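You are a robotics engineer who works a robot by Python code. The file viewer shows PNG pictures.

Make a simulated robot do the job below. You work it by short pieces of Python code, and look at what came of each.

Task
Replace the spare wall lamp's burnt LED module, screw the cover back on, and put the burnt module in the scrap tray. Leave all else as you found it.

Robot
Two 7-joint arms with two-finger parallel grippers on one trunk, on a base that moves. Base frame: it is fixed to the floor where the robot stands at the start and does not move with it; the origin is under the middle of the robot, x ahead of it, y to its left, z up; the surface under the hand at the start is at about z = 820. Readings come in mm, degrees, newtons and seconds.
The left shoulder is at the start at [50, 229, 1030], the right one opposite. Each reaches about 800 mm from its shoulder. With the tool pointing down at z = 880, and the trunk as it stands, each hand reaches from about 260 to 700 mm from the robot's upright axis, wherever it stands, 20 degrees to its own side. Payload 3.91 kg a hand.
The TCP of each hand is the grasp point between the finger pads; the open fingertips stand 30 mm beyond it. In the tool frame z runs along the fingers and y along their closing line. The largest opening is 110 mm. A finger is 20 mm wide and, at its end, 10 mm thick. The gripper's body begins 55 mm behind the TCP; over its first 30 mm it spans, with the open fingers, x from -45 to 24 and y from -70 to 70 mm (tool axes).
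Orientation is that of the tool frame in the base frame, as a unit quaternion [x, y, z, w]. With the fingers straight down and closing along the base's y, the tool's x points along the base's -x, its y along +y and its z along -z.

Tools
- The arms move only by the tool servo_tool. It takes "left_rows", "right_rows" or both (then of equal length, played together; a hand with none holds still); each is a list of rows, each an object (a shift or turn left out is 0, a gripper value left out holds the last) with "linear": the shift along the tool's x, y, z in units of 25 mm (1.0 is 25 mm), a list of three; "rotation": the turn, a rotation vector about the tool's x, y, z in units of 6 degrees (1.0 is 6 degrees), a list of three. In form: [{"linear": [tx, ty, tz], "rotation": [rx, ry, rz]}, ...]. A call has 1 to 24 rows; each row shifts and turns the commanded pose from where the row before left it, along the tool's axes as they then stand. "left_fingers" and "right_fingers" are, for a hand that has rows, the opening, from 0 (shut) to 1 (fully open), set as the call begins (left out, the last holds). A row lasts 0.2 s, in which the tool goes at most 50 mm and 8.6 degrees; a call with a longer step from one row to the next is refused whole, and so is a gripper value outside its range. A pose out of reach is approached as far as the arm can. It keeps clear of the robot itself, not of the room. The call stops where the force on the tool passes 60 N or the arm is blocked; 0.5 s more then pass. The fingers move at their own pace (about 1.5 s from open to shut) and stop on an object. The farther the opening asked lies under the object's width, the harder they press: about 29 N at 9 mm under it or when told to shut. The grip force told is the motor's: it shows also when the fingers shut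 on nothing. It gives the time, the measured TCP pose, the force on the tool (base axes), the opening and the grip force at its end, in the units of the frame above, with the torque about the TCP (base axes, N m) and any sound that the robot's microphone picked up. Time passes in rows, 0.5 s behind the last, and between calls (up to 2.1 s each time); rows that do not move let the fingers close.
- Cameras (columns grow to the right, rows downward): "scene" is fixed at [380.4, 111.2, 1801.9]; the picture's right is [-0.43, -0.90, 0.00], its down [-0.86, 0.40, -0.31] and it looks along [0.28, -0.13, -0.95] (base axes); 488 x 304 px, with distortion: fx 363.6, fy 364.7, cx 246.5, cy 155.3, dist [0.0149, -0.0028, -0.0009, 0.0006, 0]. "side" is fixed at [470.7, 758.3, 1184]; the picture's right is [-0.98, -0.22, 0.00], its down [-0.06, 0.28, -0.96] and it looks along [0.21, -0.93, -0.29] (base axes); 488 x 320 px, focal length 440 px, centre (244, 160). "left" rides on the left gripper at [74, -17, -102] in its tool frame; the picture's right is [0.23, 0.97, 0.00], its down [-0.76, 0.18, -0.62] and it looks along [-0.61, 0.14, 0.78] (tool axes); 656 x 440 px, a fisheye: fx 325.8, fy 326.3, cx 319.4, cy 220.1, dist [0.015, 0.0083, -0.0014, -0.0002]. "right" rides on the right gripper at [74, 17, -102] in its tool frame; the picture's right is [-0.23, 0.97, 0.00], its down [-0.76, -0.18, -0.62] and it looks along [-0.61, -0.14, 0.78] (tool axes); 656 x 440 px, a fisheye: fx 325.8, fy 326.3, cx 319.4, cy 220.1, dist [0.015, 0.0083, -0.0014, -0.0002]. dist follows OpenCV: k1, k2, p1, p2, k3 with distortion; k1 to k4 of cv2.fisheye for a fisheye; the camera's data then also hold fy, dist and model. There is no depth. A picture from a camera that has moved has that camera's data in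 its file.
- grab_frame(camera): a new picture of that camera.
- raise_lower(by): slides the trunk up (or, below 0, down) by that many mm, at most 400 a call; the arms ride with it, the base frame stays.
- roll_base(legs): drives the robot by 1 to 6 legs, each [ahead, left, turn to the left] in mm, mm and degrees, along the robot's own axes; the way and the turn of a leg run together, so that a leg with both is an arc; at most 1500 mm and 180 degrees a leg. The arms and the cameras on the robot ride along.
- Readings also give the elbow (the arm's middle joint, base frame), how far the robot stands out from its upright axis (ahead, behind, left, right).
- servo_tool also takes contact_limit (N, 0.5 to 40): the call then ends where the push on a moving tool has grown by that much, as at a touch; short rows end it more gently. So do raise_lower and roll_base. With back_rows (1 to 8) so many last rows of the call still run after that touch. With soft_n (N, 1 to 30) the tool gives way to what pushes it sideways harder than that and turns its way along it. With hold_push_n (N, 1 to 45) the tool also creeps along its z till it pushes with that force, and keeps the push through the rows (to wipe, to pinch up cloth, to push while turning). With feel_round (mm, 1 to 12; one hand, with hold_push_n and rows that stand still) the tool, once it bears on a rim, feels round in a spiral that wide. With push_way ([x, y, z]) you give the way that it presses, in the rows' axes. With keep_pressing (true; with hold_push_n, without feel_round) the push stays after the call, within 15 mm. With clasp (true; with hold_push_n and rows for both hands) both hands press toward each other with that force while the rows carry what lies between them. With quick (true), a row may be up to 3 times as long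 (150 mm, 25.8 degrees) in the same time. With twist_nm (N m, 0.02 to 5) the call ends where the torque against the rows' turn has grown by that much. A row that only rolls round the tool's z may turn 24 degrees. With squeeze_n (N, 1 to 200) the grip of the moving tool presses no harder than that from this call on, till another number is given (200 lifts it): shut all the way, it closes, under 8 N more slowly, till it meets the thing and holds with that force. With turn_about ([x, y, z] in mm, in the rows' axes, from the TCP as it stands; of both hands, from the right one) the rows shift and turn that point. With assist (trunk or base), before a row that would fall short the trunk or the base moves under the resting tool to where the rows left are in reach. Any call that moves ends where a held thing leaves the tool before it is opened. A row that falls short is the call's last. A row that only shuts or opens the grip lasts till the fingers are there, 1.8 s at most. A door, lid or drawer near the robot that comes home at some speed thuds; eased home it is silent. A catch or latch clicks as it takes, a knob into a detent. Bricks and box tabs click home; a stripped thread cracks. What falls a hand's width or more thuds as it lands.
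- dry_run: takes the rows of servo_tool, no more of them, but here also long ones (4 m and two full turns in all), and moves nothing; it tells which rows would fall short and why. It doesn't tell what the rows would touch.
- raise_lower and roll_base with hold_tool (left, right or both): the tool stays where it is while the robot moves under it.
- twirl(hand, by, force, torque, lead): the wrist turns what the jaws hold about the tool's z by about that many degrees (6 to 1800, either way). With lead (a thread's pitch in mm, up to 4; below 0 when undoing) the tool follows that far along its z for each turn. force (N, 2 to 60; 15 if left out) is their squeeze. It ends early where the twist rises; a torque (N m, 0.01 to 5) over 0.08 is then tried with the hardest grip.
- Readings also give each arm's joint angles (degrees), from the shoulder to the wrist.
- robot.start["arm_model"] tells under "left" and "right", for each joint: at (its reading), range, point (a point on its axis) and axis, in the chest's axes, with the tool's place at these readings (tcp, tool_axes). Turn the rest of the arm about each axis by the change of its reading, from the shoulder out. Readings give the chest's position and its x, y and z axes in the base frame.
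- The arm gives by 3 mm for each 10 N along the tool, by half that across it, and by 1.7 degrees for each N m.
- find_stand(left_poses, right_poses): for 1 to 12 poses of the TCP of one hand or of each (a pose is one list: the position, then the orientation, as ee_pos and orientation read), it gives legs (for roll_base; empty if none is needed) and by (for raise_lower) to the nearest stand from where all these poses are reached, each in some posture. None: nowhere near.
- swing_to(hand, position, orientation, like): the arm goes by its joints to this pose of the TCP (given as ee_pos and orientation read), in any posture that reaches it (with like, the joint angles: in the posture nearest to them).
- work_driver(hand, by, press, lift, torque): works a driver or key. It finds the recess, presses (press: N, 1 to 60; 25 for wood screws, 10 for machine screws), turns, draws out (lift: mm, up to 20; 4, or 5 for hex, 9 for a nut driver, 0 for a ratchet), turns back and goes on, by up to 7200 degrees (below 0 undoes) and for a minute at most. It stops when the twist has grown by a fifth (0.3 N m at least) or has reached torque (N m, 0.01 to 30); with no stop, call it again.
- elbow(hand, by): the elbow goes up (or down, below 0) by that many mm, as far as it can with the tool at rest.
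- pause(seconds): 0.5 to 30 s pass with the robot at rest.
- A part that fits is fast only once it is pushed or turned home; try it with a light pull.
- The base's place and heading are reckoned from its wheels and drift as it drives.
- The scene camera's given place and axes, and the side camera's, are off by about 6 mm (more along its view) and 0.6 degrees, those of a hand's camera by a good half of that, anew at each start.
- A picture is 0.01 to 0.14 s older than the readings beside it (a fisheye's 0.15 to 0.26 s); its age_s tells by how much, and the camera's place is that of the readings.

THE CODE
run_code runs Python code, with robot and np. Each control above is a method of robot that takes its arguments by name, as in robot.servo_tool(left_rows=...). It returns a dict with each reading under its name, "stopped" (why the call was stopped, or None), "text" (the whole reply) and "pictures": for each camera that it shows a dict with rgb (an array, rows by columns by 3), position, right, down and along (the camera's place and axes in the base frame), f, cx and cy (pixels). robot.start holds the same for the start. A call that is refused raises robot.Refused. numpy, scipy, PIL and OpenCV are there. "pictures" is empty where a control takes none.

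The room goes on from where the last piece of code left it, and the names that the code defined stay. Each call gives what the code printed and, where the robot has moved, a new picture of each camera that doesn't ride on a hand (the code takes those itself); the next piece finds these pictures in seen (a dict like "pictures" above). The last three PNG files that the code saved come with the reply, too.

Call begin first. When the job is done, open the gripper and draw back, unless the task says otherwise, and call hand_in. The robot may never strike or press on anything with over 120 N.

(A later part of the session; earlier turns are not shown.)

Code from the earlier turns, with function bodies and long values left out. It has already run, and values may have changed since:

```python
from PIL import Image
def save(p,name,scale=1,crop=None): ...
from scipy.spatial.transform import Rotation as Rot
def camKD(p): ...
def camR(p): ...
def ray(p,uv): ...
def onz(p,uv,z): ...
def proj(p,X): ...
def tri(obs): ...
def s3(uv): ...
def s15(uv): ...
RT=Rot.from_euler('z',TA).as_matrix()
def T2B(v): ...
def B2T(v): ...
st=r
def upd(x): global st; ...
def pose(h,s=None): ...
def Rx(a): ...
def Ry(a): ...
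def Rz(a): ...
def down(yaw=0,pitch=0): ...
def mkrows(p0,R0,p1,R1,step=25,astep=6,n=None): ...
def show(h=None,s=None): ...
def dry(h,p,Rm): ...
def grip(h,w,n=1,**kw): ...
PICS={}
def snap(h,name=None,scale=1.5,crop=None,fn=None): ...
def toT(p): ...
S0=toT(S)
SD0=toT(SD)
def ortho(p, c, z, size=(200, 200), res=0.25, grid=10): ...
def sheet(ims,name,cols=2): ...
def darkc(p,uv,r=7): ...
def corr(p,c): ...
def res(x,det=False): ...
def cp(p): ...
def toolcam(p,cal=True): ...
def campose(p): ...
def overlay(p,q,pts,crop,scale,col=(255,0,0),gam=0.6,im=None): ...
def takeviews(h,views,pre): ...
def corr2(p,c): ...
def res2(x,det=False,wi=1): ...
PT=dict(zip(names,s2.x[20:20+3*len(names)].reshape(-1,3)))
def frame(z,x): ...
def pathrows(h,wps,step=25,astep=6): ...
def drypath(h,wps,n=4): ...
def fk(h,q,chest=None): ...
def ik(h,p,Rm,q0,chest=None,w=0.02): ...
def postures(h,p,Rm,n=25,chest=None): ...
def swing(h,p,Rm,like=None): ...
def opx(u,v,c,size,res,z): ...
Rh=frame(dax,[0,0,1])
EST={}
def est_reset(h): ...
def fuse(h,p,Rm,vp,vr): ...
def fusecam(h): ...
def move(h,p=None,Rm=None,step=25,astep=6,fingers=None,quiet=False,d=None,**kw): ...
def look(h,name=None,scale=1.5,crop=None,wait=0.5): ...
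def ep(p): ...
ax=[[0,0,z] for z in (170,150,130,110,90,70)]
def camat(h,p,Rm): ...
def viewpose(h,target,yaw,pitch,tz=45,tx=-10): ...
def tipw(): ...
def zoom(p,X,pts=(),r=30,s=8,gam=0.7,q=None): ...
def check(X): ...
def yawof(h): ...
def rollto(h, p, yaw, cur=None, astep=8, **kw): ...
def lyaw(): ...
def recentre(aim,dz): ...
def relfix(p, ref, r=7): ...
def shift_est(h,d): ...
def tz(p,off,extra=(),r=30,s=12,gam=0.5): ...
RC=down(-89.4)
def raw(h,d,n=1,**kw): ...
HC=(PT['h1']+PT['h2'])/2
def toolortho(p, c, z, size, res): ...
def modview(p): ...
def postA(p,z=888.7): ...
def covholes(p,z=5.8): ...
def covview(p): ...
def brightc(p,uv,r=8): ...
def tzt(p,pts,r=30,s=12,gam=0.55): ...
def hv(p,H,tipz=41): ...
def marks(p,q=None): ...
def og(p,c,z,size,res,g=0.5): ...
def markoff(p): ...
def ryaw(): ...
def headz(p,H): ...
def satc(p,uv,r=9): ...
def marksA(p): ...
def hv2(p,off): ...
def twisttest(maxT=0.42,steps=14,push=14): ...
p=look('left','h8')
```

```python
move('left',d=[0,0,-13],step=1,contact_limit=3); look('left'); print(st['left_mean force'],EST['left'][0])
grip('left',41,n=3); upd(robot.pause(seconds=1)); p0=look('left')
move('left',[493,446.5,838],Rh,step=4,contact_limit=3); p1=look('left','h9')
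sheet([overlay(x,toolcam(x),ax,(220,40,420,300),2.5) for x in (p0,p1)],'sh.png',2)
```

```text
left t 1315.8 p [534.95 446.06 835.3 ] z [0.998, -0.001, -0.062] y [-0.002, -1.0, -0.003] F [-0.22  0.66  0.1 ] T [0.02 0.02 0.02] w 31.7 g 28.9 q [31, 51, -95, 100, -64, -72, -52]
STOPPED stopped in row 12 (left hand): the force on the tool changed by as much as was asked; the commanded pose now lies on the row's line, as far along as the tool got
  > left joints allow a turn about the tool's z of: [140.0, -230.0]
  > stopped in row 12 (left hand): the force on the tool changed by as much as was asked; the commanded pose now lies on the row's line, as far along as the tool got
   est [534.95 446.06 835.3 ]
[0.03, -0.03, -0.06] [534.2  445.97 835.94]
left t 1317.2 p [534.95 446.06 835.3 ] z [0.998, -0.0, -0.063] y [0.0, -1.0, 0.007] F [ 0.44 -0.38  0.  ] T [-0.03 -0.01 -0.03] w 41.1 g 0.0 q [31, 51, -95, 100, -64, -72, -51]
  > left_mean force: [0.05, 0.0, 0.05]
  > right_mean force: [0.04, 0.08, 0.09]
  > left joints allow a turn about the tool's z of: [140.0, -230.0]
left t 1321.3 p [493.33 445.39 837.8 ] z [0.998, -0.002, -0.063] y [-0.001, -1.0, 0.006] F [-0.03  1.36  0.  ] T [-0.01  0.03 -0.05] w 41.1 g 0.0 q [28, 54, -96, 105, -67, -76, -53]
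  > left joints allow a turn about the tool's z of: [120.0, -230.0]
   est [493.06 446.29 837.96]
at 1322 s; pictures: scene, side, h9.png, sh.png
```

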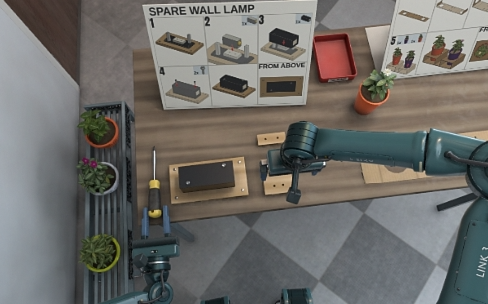

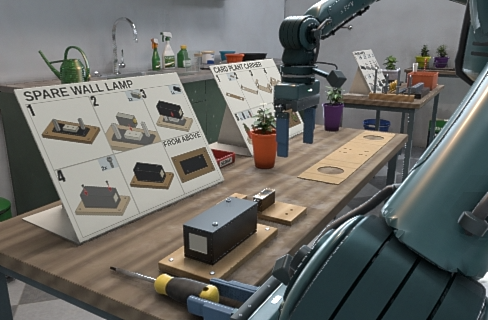

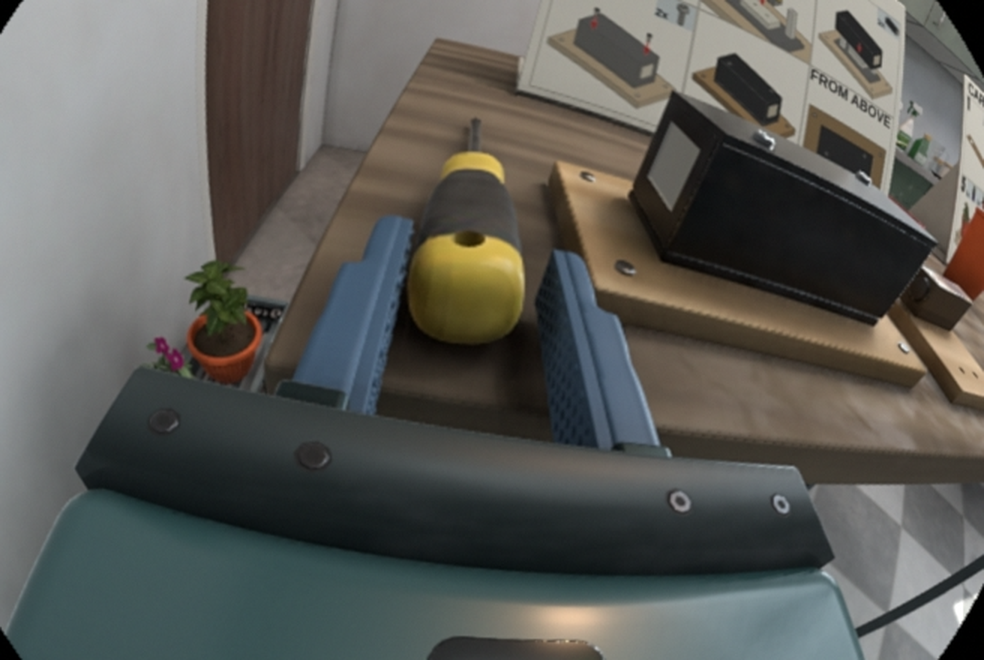

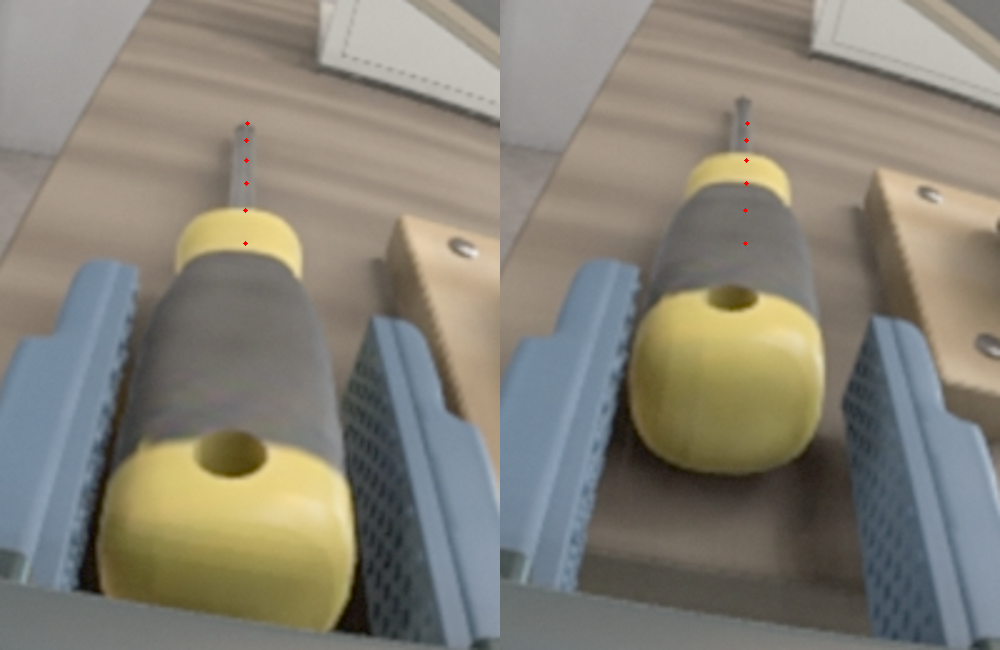

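```python
move('left',d=[0,2.0,-0.5],quiet=True)
grip('left',0,n=5,squeeze_n=14); p0=look('left')
move('left',d=[42,-2,0.3],step=3,contact_limit=6); p1=look('left')
grip('left',44,n=3); upd(robot.pause(seconds=1.5)); p2=look('left')
sheet([overlay(x,toolcam(x),ax,(220,40,420,300),2.2) for x in (p0,p1,p2)],'sh.png',3)
```

```text
left t 1324.1 p [492.17 447.   837.5 ] z [0.998, -0.004, -0.063] y [-0.004, -1.0, 0.006] F [-0.82 -0.06  0.7 ] T [-0.02  0.03  0.02] w 31.4 g 13.6 q [28, 54, -96, 105, -67, -76, -52]
  > left_mean force: [0.02, -0.2, 0.04]
  > right_mean force: [0.09, -0.11, 0.07]
  > left joints allow a turn about the tool's z of: [120.0, -230.0]
left t 1328.0 p [534.06 445.87 839.2 ] z [0.998, 0.001, -0.062] y [0.002, -1.0, 0.006] F [-0.73 -0.03  0.3 ] T [ 0.   -0.01 -0.01] w 31.4 g 13.5 q [31, 52, -94, 101, -64, -72, -52]
  > left joints allow a turn about the tool's z of: [130.0, -230.0]
   est [534.82 446.06 838.  ]
left t 1329.5 p [534.16 445.9  839.2 ] z [0.998, -0.0, -0.062] y [0.0, -1.0, 0.007] F [-0.63  0.63  0.3 ] T [-0.02 -0.02  0.  ] w 44.3 g 0.0 q [31, 52, -94, 101, -64, -72, -52]
  > left_mean force: [-0.03, 0.08, -0.1]
  > right_mean force: [0.27, -0.05, 0.07]
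  > left joints allow a turn about the tool's z of: [130.0, -230.0]
at 1332 s; pictures: scene, side, sh.png
```

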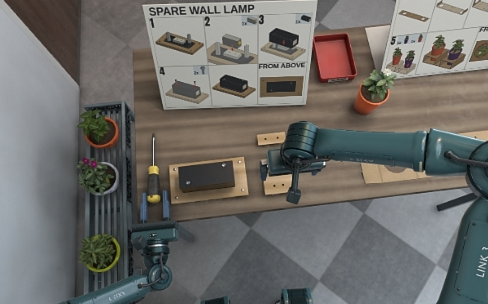

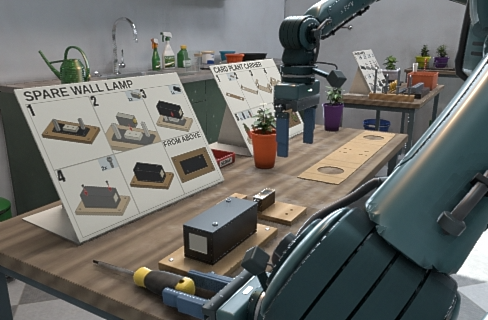

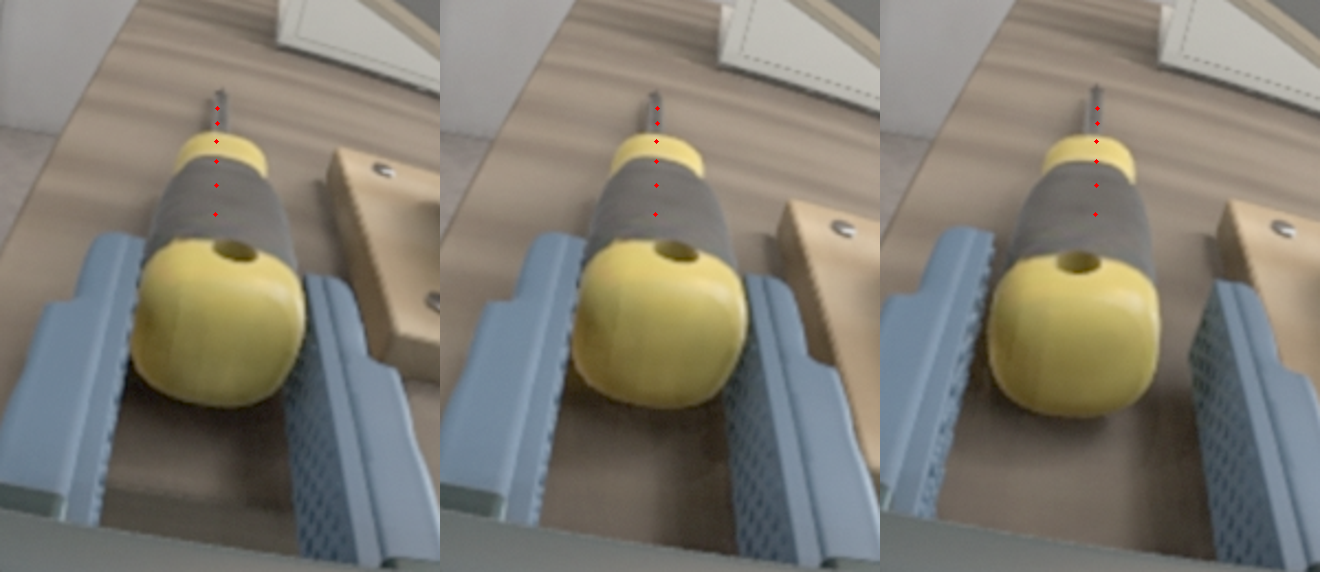

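```python
move('left',[480,446,842],Rh,step=6,quiet=True)
move('left',[500,450,960],Rh,step=15,quiet=True)
move('left',[560,450,1060],Ry(-45)@down(180),step=20,astep=5,quiet=True)
move('left',[480,470,1090],down(180),step=20,astep=5,quiet=True,fingers=1); show('left')
move('right',[590,110,960],down(-45),quiet=True,astep=8,fingers=36/110)
move('right',[HC[0],HC[1],930],RC,quiet=True,astep=8); look('right')
move('right',[HC[0],HC[1],900],RC,step=6,quiet=True); look('right')
move('right',[HC[0],HC[1],874],RC,step=4,quiet=True,contact_limit=4); p0=look('right')
grip('right',0,n=5,squeeze_n=200)
move('right',d=[0,0,16],step=2,contact_limit=12); p1=look('right'); print(st['right_mean force'])
move('right',[600,100,1000],RC,step=15,quiet=True)
sheet([modview(p0),modview(p1)],'sh.png',2)
```

```text
left t 1340.8 p [ 477.32  470.1  1091.2 ] z [0.002, 0.002, -1.0] y [0.002, -1.0, -0.002] F [-0.32  0.32  0.2 ] T [0.02 0.04 0.05] w 109.6 g 0.1 q [81, 64, -68, 121, 94, -104, -124]
  > left joints allow a turn about the tool's z of: [40.0, -290.0]
right t 1350.2 p [604.28 109.65 874.9 ] z [0.001, 0.002, -1.0] y [1.0, 0.01, 0.001] F [ 0.35 -0.1   0.8 ] T [-0.03 -0.02 -0.02] w 20.8 g 28.9 q [93, 15, -126, 77, -78, 56, -33]
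  > left_mean force: [-0.1, 0.02, -0.01]
  > right_mean force: [-0.41, -0.07, 0.3]
  > right joints allow a turn about the tool's z of: [210.0, -140.0]
right t 1352.3 p [603.71 109.77 891.7 ] z [0.001, 0.002, -1.0] y [1.0, 0.01, 0.001] F [ 0.22 -0.03 -1.4 ] T [-0.03 -0.02  0.  ] w 20.8 g 29.4 q [95, 16, -126, 79, -77, 58, -32]
  > right joints allow a turn about the tool's z of: [210.0, -140.0]
   est [603.79 110.04 890.16]
[0.06, 0.06, -0.39]
at 1355 s; pictures: scene, side, sh.png
```

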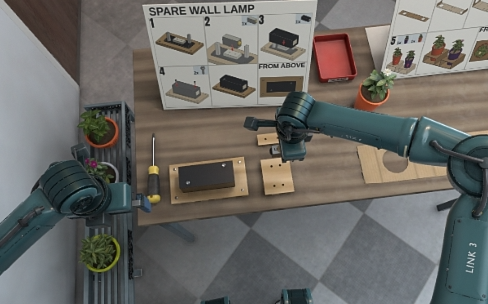

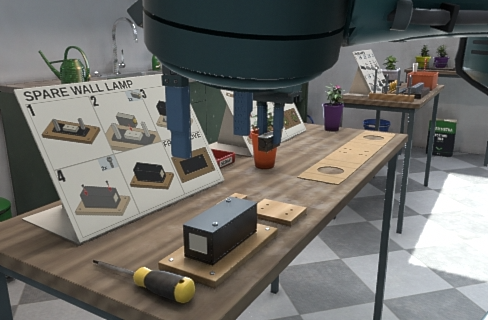

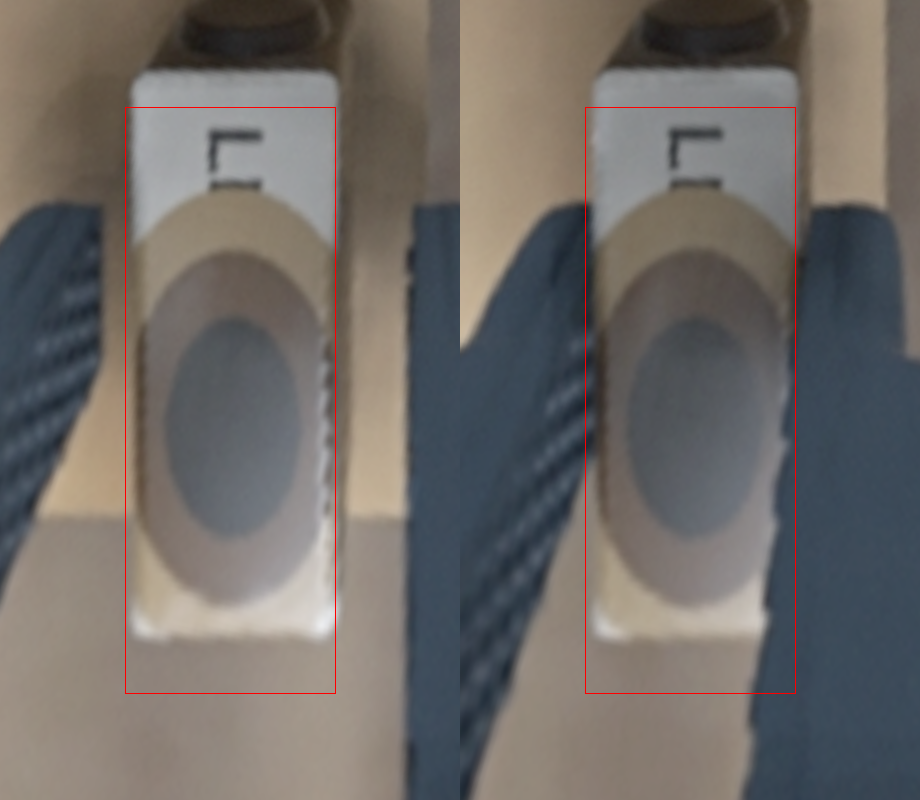

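```python
for n,a,b in [('card top R',(951,2),(527,217)),('card top L',(428,14),(44,268)),('card bot R',(917,315),(671,542)),('card2 bot L',(1150,240),(757,465)),('flower',(1160,217),(792,318)),('pot rim',(1125,272),(793,398))]:
    print(n,tri([(S0,s3(a)),(SD0,s3(b))]))
for n,a in [('tray NL',(957,235)),('tray NR',(1070,225)),('tray FR',(1050,100)),('tray FL',(942,107))]: print(n,onz(S0,s3(a),850))
print('card2 top L',[onz(SD0,s3((627,196)),z) for z in (1060,1080)])
move('right',[590,0,1100],down(-45),quiet=True,astep=8)
move('right',[600,-60,1130],down(0),quiet=True,astep=8); p=look('right','ty0')
move('right',[640,-100,1130],down(0,-15),quiet=True); p=look('right','ty1'); show('right')
```

```text
card top R (array([ 942.69,  -17.68, 1075.82]), [4.428436254763714, 4.428436254763773])
card top L (array([ 972.83,  401.63, 1079.61]), [0.12043908095065864, 0.12043908095078087])
card bot R (array([791.66,  -5.26, 814.98]), [4.183521000932395, 4.183521000932341])
card2 bot L (array([ 850.46, -255.85,  811.84]), [6.795944353398774, 6.795944353398684])
flower (array([ 779.47, -188.52,  979.9 ]), [3.045015898370938, 3.045015898370915])
pot rim (array([ 769.71, -179.41,  907.19]), [5.448622474163568, 5.448622474163533])
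tray NL [852.11 -52.29 850.  ]
tray NR [ 849.61 -164.97  850.  ]
tray FR [ 994.95 -175.1   850.  ]
tray FL [1000.14  -63.45  850.  ]
card2 top L [array([1136.39, -426.75, 1060.  ]), array([ 986.53, -217.9 , 1080.  ])]
right t 1360.0 p [ 639.83  -99.21 1132.2 ] z [0.259, -0.0, -0.966] y [-0.001, 1.0, -0.0] F [ 0.41 -0.28 -0.5 ] T [0.03 0.02 0.04] w 20.8 g 29.0 q [117, 52, -111, 91, -82, 78, -143]
  > left_mean force: [0.51, 0.32, -0.27]
  > right_mean force: [-0.2, 0.09, -0.55]
at 1360 s; pictures: scene, side, ty0.png, ty1.png
```

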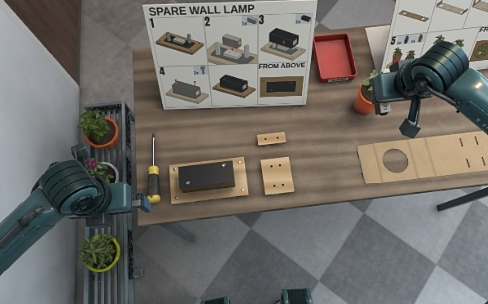

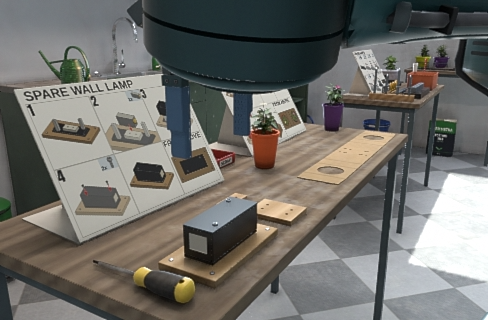

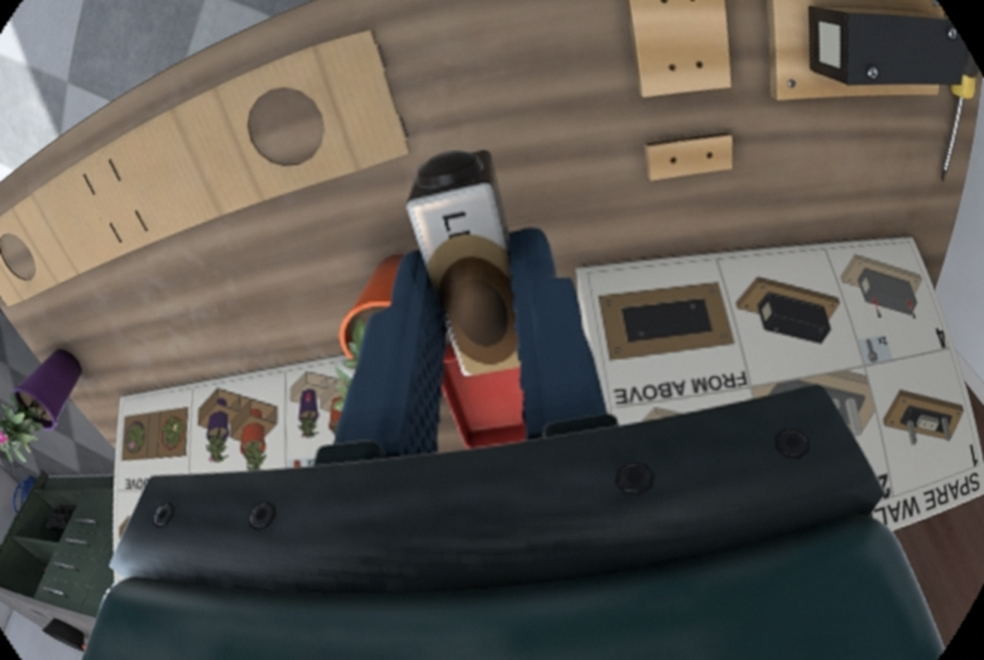

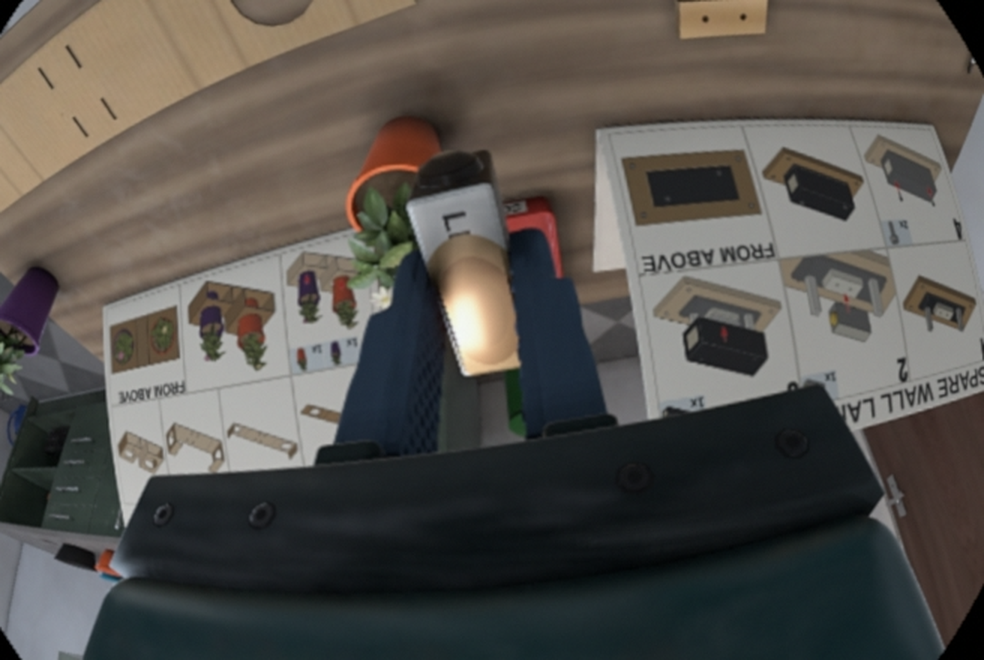

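```python
show('left'); show('right')
print(st.keys())
```

```text
left t 1360.0 p [ 477.47  469.94 1091.1 ] z [0.002, 0.002, -1.0] y [0.002, -1.0, -0.002] F [0.73 0.35 0.  ] T [-0.02  0.02 -0.02] w 109.6 g 0.1 q [82, 64, -69, 121, 94, -104, -124]
  > left_mean force: [0.51, 0.32, -0.27]
  > right_mean force: [-0.2, 0.09, -0.55]
right t 1360.0 p [ 639.83  -99.21 1132.2 ] z [0.259, -0.0, -0.966] y [-0.001, 1.0, -0.0] F [ 0.41 -0.28 -0.5 ] T [0.03 0.02 0.04] w 20.8 g 29.0 q [117, 52, -111, 91, -82, 78, -143]
  > left_mean force: [0.51, 0.32, -0.27]
  > right_mean force: [-0.2, 0.09, -0.55]
dict_keys(['stopped', 'text', 'time', 'left_ee_pos', 'left_orientation', 'left_force', 'left_mean force', 'left_torque', 'left_width', 'left_gripper_force', 'left_joint angles', 'left_elbow', 'right_ee_pos', 'right_orientation', 'right_force', 'right_mean force', 'right_torque', 'right_width', 'right_gripper_force', 'right_joint angles', 'right_elbow', 'trunk travel left (down, up)', 'robot x, y, heading', 'stands out', 'chest position', 'chest axes', 'pictures'])
at 1360 s; pictures: none, as the robot has not moved
```

```python
print(st['text'])
a=snap('scene','sc',2.5); b=snap('side','sd',2.0); c=look('right','rr')
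```

```text
time: 1360.0
left_ee_pos: [601.4, 295.2, 1091.1]
left_orientation: [0.987, -0.159, 0.001, -0.001]
left_force: [0.8, 0.1, 0.0]
left_mean force: [0.51, 0.32, -0.27]
left_torque: [-0.01, 0.02, -0.02]
left_width: 109.6
left_gripper_force: 0.1
left_joint angles: [82.3, 64.4, -69.3, 120.7, 94.1, -103.6, -123.8]
left_elbow: [501.4, 572.6, 1209.6]
right_ee_pos: [575.8, -296.1, 1132.2]
right_orientation: [0.158, 0.979, -0.021, 0.129]
right_force: [0.3, -0.4, -0.5]
right_mean force: [-0.2, 0.09, -0.55]
right_torque: [0.04, 0.01, 0.04]
right_width: 20.8
right_gripper_force: 29.0
right_joint angles: [116.8, 51.6, -111.2, 90.6, -82.5, 78.0, -143.1]
right_elbow: [237.1, -354.8, 1308.9]
trunk travel left (down, up): [-442.0, 61.0]
robot x, y, heading: [153.8, 160.2, -18.2]
stands out: [570.0, 295.0, 568.0, 530.0]
chest position: [156.1, 158.0, 1222.6]
chest axes: [[0.9494, -0.314, -0.0001], [0.314, 0.9494, 0.0], [0.0, 0.0, 1.0]]
at 1361 s; pictures: scene, side, sc.png, sd.png, rr.png
```

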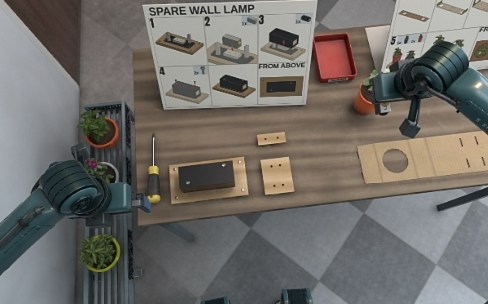

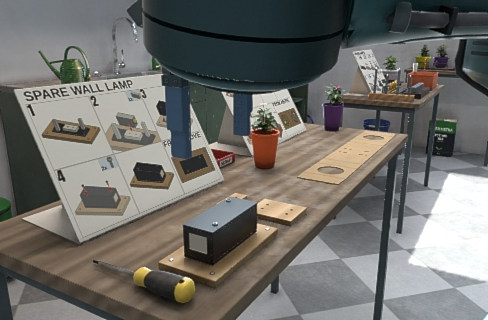

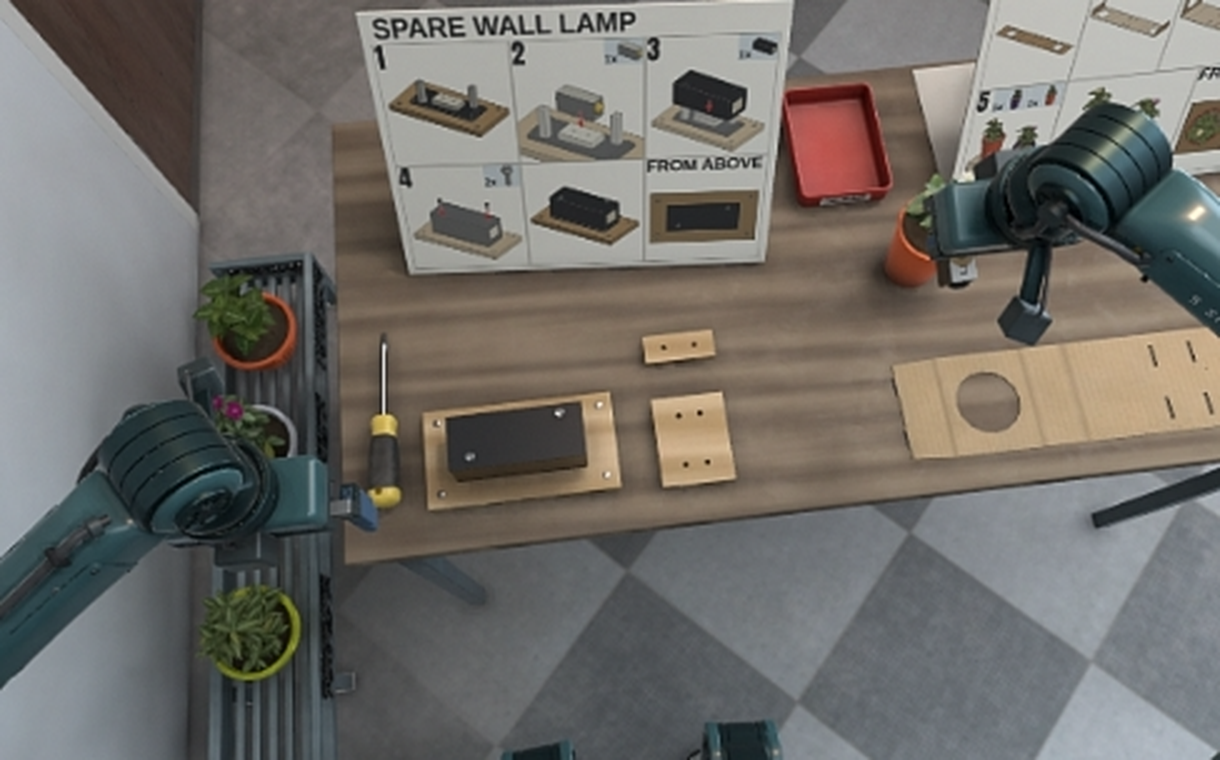

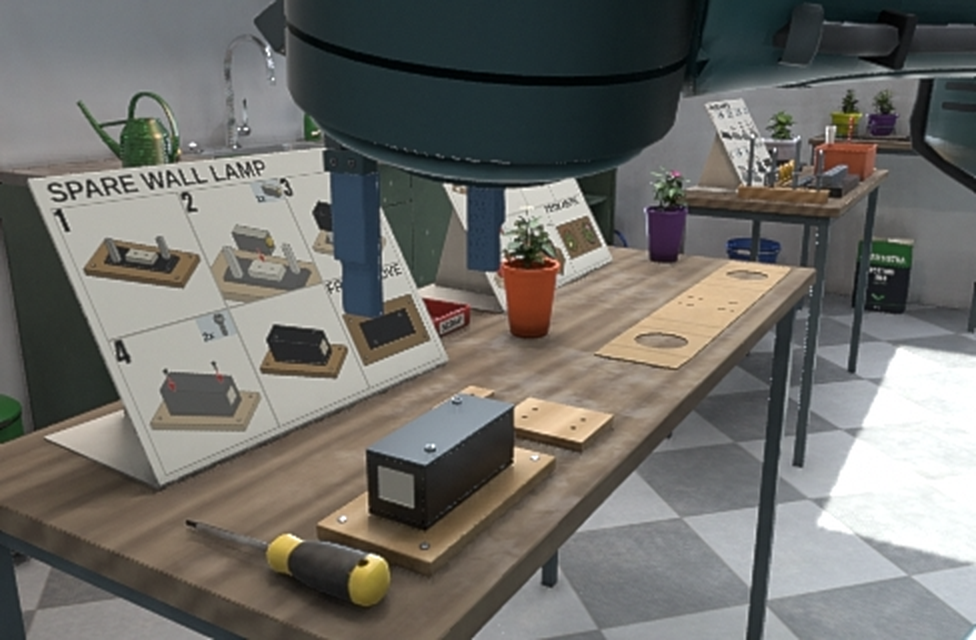

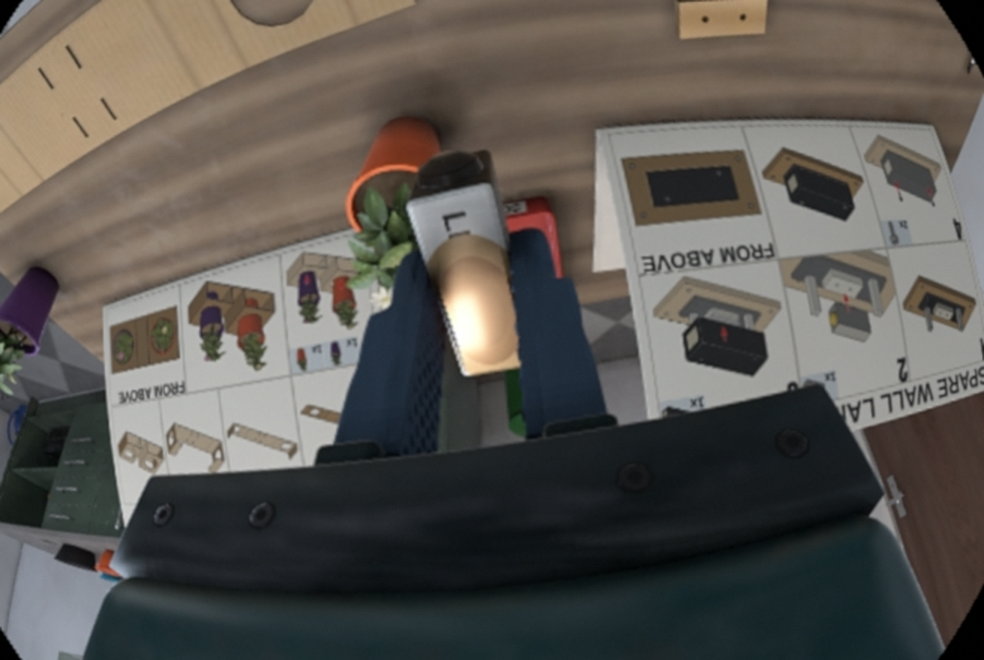

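```python
for uv in [(205,299),(228,297),(283,290),(311,289)]:
    print(uv,[np.round(onz(ep(a) if False else a,uv,z)).tolist() for z in (100,200,300)])
def P7(p,Rm): return list(map(float,T2B(np.array(p,float))))+list(map(float,Rot.from_matrix(RT@Rm).as_quat()))
print(robot.find_stand(right_poses=[P7((920,-112,876),down(0,0)),P7((920,-112,1050),down(0,0))])['text'])
print(robot.start['text'])
```

```text
(205, 299) [[254.0, 416.0, 100.0], [258.0, 405.0, 200.0], [262.0, 394.0, 300.0]]
(228, 297) [[250.0, 316.0, 100.0], [255.0, 311.0, 200.0], [259.0, 305.0, 300.0]]
(283, 290) [[250.0, 73.0, 100.0], [255.0, 82.0, 200.0], [259.0, 91.0, 300.0]]
(311, 289) [[240.0, -49.0, 100.0], [245.0, -33.0, 200.0], [250.0, -17.0, 300.0]]
legs: [[225.0, -75.0, 0.0], [0.0, 0.0, 15.0]]
by: -100.0
time: 0.0
left_ee_pos: [497.6, 260.6, 1087.8]
left_orientation: [0.0, 1.0, 0.0, -0.001]
left_force: [-0.1, -0.3, 0.6]
left_torque: [0.0, -0.04, -0.01]
left_width: 110.1
left_gripper_force: 0.0
left_joint angles: [117.1, 39.6, -86.8, 73.6, -74.5, 115.2, -141.9]
left_elbow: [273.4, 413.4, 1148.2]
right_ee_pos: [461.9, -130.2, 1008.0]
right_orientation: [0.0, 1.0, 0.0, 0.0]
right_force: [-0.2, 0.7, -0.6]
right_torque: [-0.05, -0.03, -0.05]
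right_width: 109.9
right_gripper_force: 0.1
right_joint angles: [102.9, 31.0, -77.0, 90.9, -78.0, 109.1, -116.8]
right_elbow: [320.7, -372.9, 1095.7]
trunk travel left (down, up): [-250.0, 253.0]
robot x, y, heading: [-3.7, -1.5, 0.1]
stands out: [545.0, 295.0, 474.0, 439.0]
chest position: [0.5, 0.3, 1028.8]
chest axes: [[1.0, 0.0, 0.0], [0.0, 1.0, 0.0], [0.0, 0.0, 1.0]]
at 1361 s; pictures: scene, side
```

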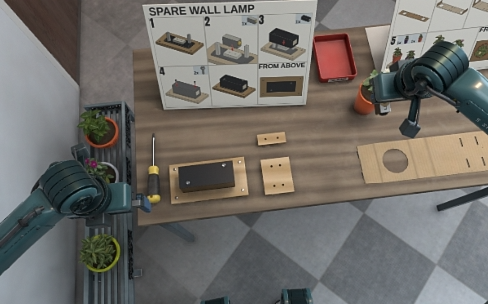

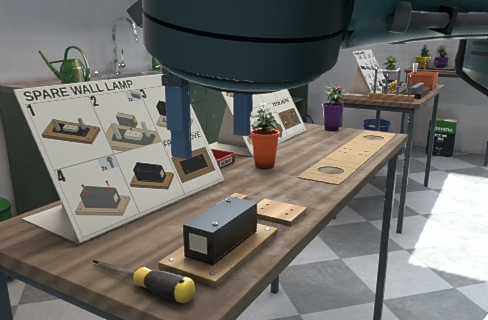

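```python
upd(robot.roll_base(legs=[[170,-85,0]],contact_limit=15))
show(); print(st['robot x, y, heading'], B2T(np.array(st['chest position'])))
est_reset('left'); est_reset('right')
a=snap('scene','sc',2.5); c=look('right','rr')
```

```text
left t 1365.1 p [ 644.07  385.41 1091.  ] z [0.002, 0.002, -1.0] y [-0.0, -1.0, -0.002] F [-0.51 -0.38 -0.9 ] T [-0.   -0.02  0.02] w 109.6 g 0.0 q [82, 64, -69, 121, 94, -104, -124]
right t 1365.1 p [ 806.05 -185.14 1132.2 ] z [0.258, 0.004, -0.966] y [0.0, 1.0, 0.004] F [ 0.38 -0.51  0.5 ] T [ 0.03 -0.    0.04] w 20.8 g 29.0 q [117, 52, -111, 91, -82, 78, -143]
[284.9, 25.8, -18.3] [ 264.63  114.06 1222.9 ]
at 1366 s; pictures: scene, side, sc.png, rr.png
```

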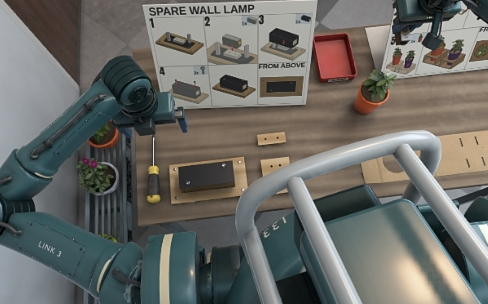

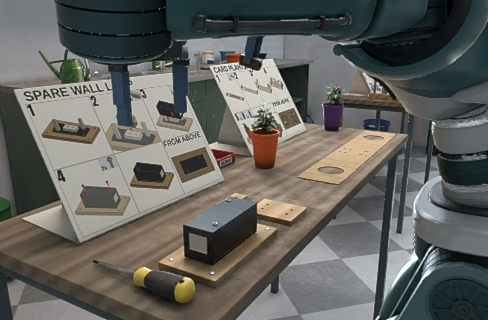

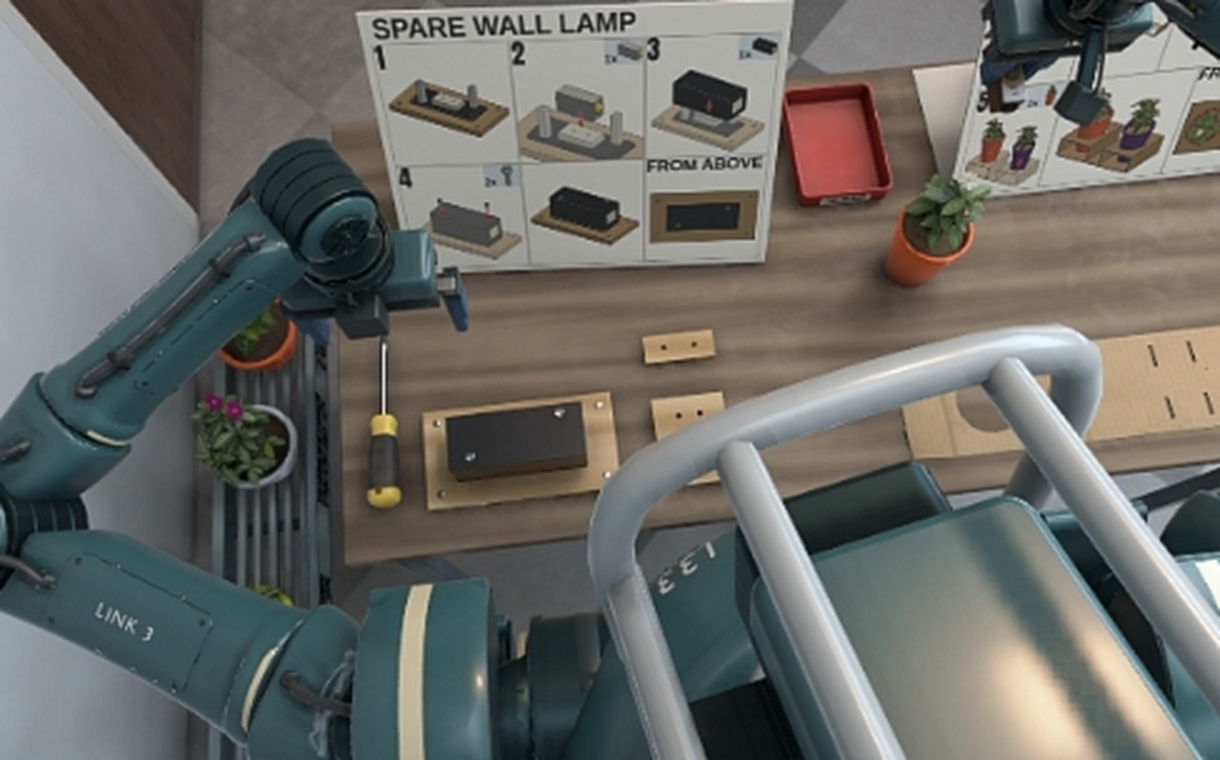

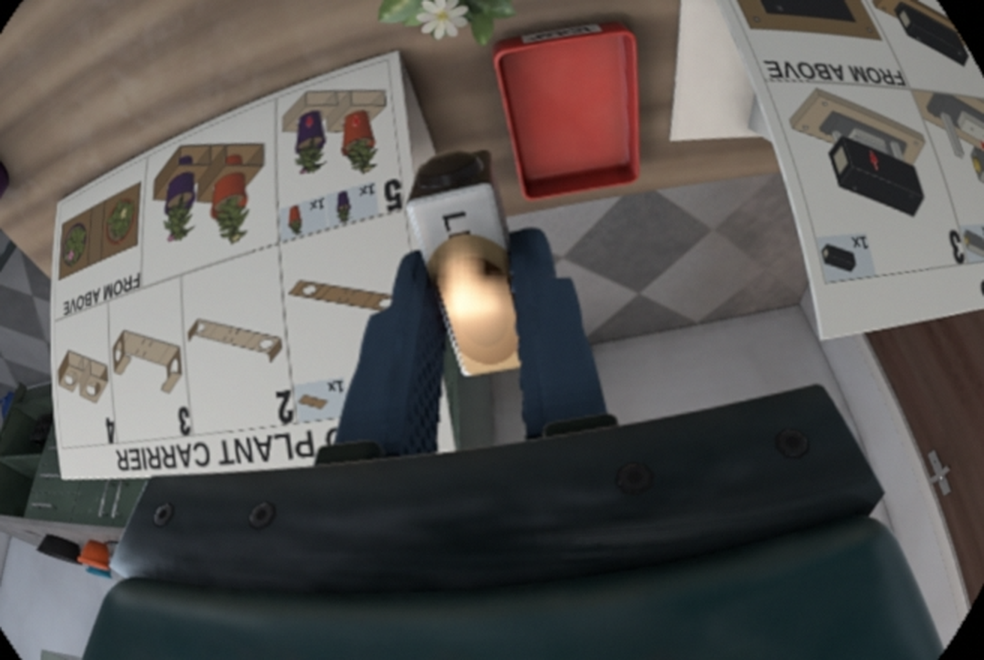

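```python
q=ep(c)
for nm,uv in dict(NR=(497,38),NL=(633,22),FL=(637,180),FR=(525,197)).items():
    print(nm,[np.round(onz(q,np.array(uv)/1.5,z)).tolist() for z in (845,850,855)])
for nm,uv in dict(card2_bl=(399,52),card1_backfoot=(671,140)).items():
    print(nm,np.round(onz(q,np.array(uv)/1.5,821)))
for nm,uv in dict(card1_top=(822,337)).items():
    print(nm,[np.round(onz(q,np.array(uv)/1.5,z)).tolist() for z in (1060,1076,1090)])
b=snap('side','sd',2.0)
def onl(p,uv,l):
    o,d=ray(p,uv); return o+d*(l-o[1])/d[1]
for uv in [(415,215),(417,255),(385,318),(430,130),(400,290)]:
    print(uv,[np.round(onl(b,uv,l)).tolist() for l in (50,114,180)])
im=ortho(q,(900,-130),850,(330,400),0.5,grid=20); Image.fromarray(im).save('o.png')
drypath('right',[((860,-112,1120),down(0,0)),((905,-112,1050),down(0,0)),((905,-112,876),down(0,0))])
drypath('right',[((860,-112,1120),down(0,-10)),((905,-112,1050),down(0,-10)),((905,-112,876),down(0,-10))])
```

```text
NR [[839.0, -162.0, 845.0], [837.0, -162.0, 850.0], [836.0, -162.0, 855.0]]
NL [[844.0, -58.0, 845.0], [842.0, -60.0, 850.0], [840.0, -61.0, 855.0]]
FL [[998.0, -60.0, 845.0], [994.0, -61.0, 850.0], [990.0, -63.0, 855.0]]
FR [[995.0, -167.0, 845.0], [991.0, -167.0, 850.0], [987.0, -167.0, 855.0]]
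card2_bl [ 839. -239.  821.]
card1_backfoot [975. -18. 821.]
card1_top [[974.0, 12.0, 1060.0], [945.0, -7.0, 1076.0], [920.0, -25.0, 1090.0]]
(415, 215) [[326.0, 50.0, 848.0], [317.0, 114.0, 874.0], [307.0, 180.0, 902.0]]
(417, 255) [[314.0, 50.0, 768.0], [306.0, 114.0, 800.0], [297.0, 180.0, 834.0]]
(385, 318) [[360.0, 50.0, 609.0], [348.0, 114.0, 654.0], [336.0, 180.0, 700.0]]
(430, 130) [[319.0, 50.0, 1013.0], [310.0, 114.0, 1026.0], [301.0, 180.0, 1040.0]]
(400, 290) [[337.0, 50.0, 683.0], [327.0, 114.0, 722.0], [317.0, 180.0, 763.0]]
every row is in reach
every row is in reach
at 1366 s; pictures: scene, side, sd.png, o.png
```

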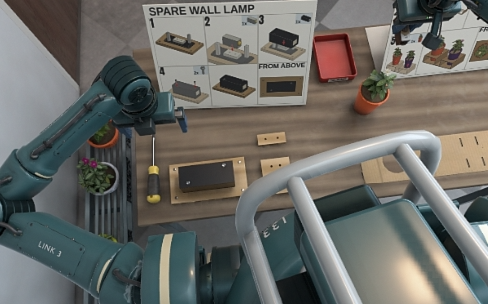

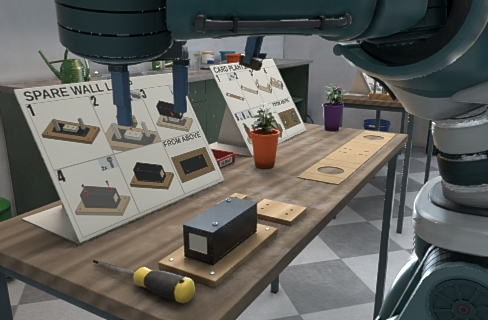

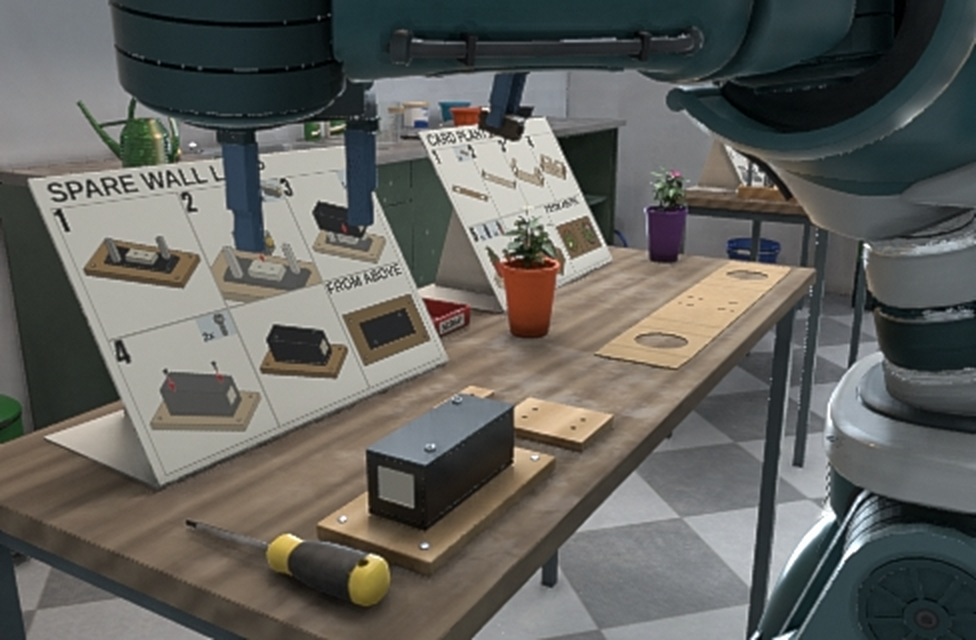

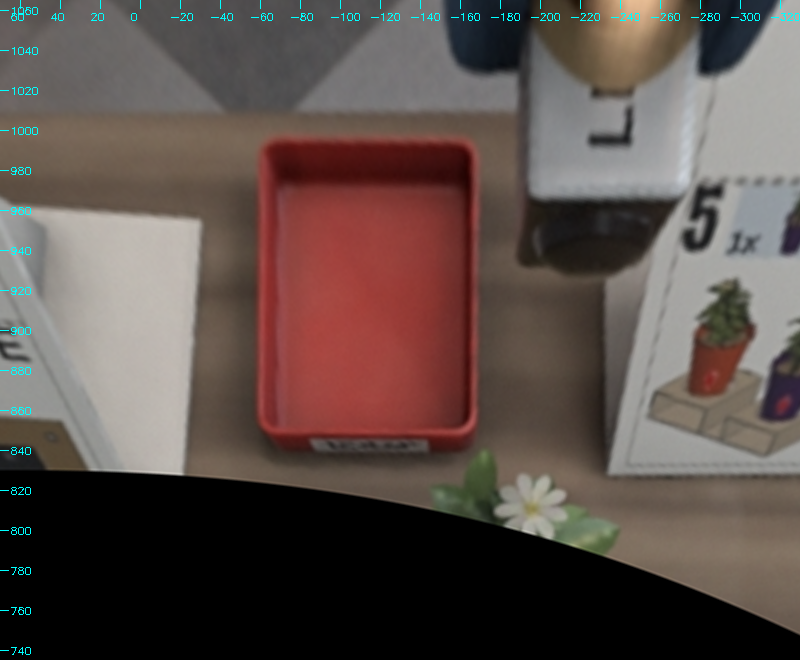

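```python
drypath('right',[((860,-116,1130),down(0,0)),((915,-116,1090),down(0,0)),((915,-116,872),down(0,0))])
move('right',(850,-120,1135),down(0,0),step=20,astep=4,contact_limit=10)
move('right',(900,-118,1090),down(0,0),step=20,contact_limit=6)
c=look('right','rr'); a=snap('scene','sc',2.5); print(st['right_elbow'], B2T(np.array(st['right_elbow'])), st['chest position'])
```

```text
right hand would fall short: row 12 (row 12: joint 7 at its end (1 is at the shoulder); short by 37.0 mm and 0.0 degrees; the last pose is in reach with the trunk moved by -50.0 mm; with assist the robot looks for a place from which the rows are in reach)
right t 1369.2 p [ 850.01 -118.66 1136.2 ] z [0.001, -0.006, -1.0] y [0.002, 1.0, -0.006] F [-0.63  0.63 -1.2 ] T [-0.03 -0.01 -0.04] w 20.8 g 29.3 q [110, 29, -108, 61, -71, 92, -151]
  > right joints allow a turn about the tool's z of: [330.0, -20.0]
   est [ 850.   -119.6  1135.36]
right t 1372.4 p [ 900.48 -117.36 1091.6 ] z [0.003, -0.006, -1.0] y [0.0, 1.0, -0.006] F [-0.28  0.22 -0.6 ] T [ 0.01 -0.01 -0.01] w 20.8 g 29.4 q [102, 18, -108, 39, -72, 90, -161]
  > right joints allow a turn about the tool's z of: [340.0, -10.0]
   est [ 900.13 -117.83 1090.44]
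[514.5, -376.7, 1276.6] [ 607.1  -195.04 1276.6 ] [287.2, 24.8, 1222.9]
at 1373 s; pictures: scene, side, rr.png, sc.png
```

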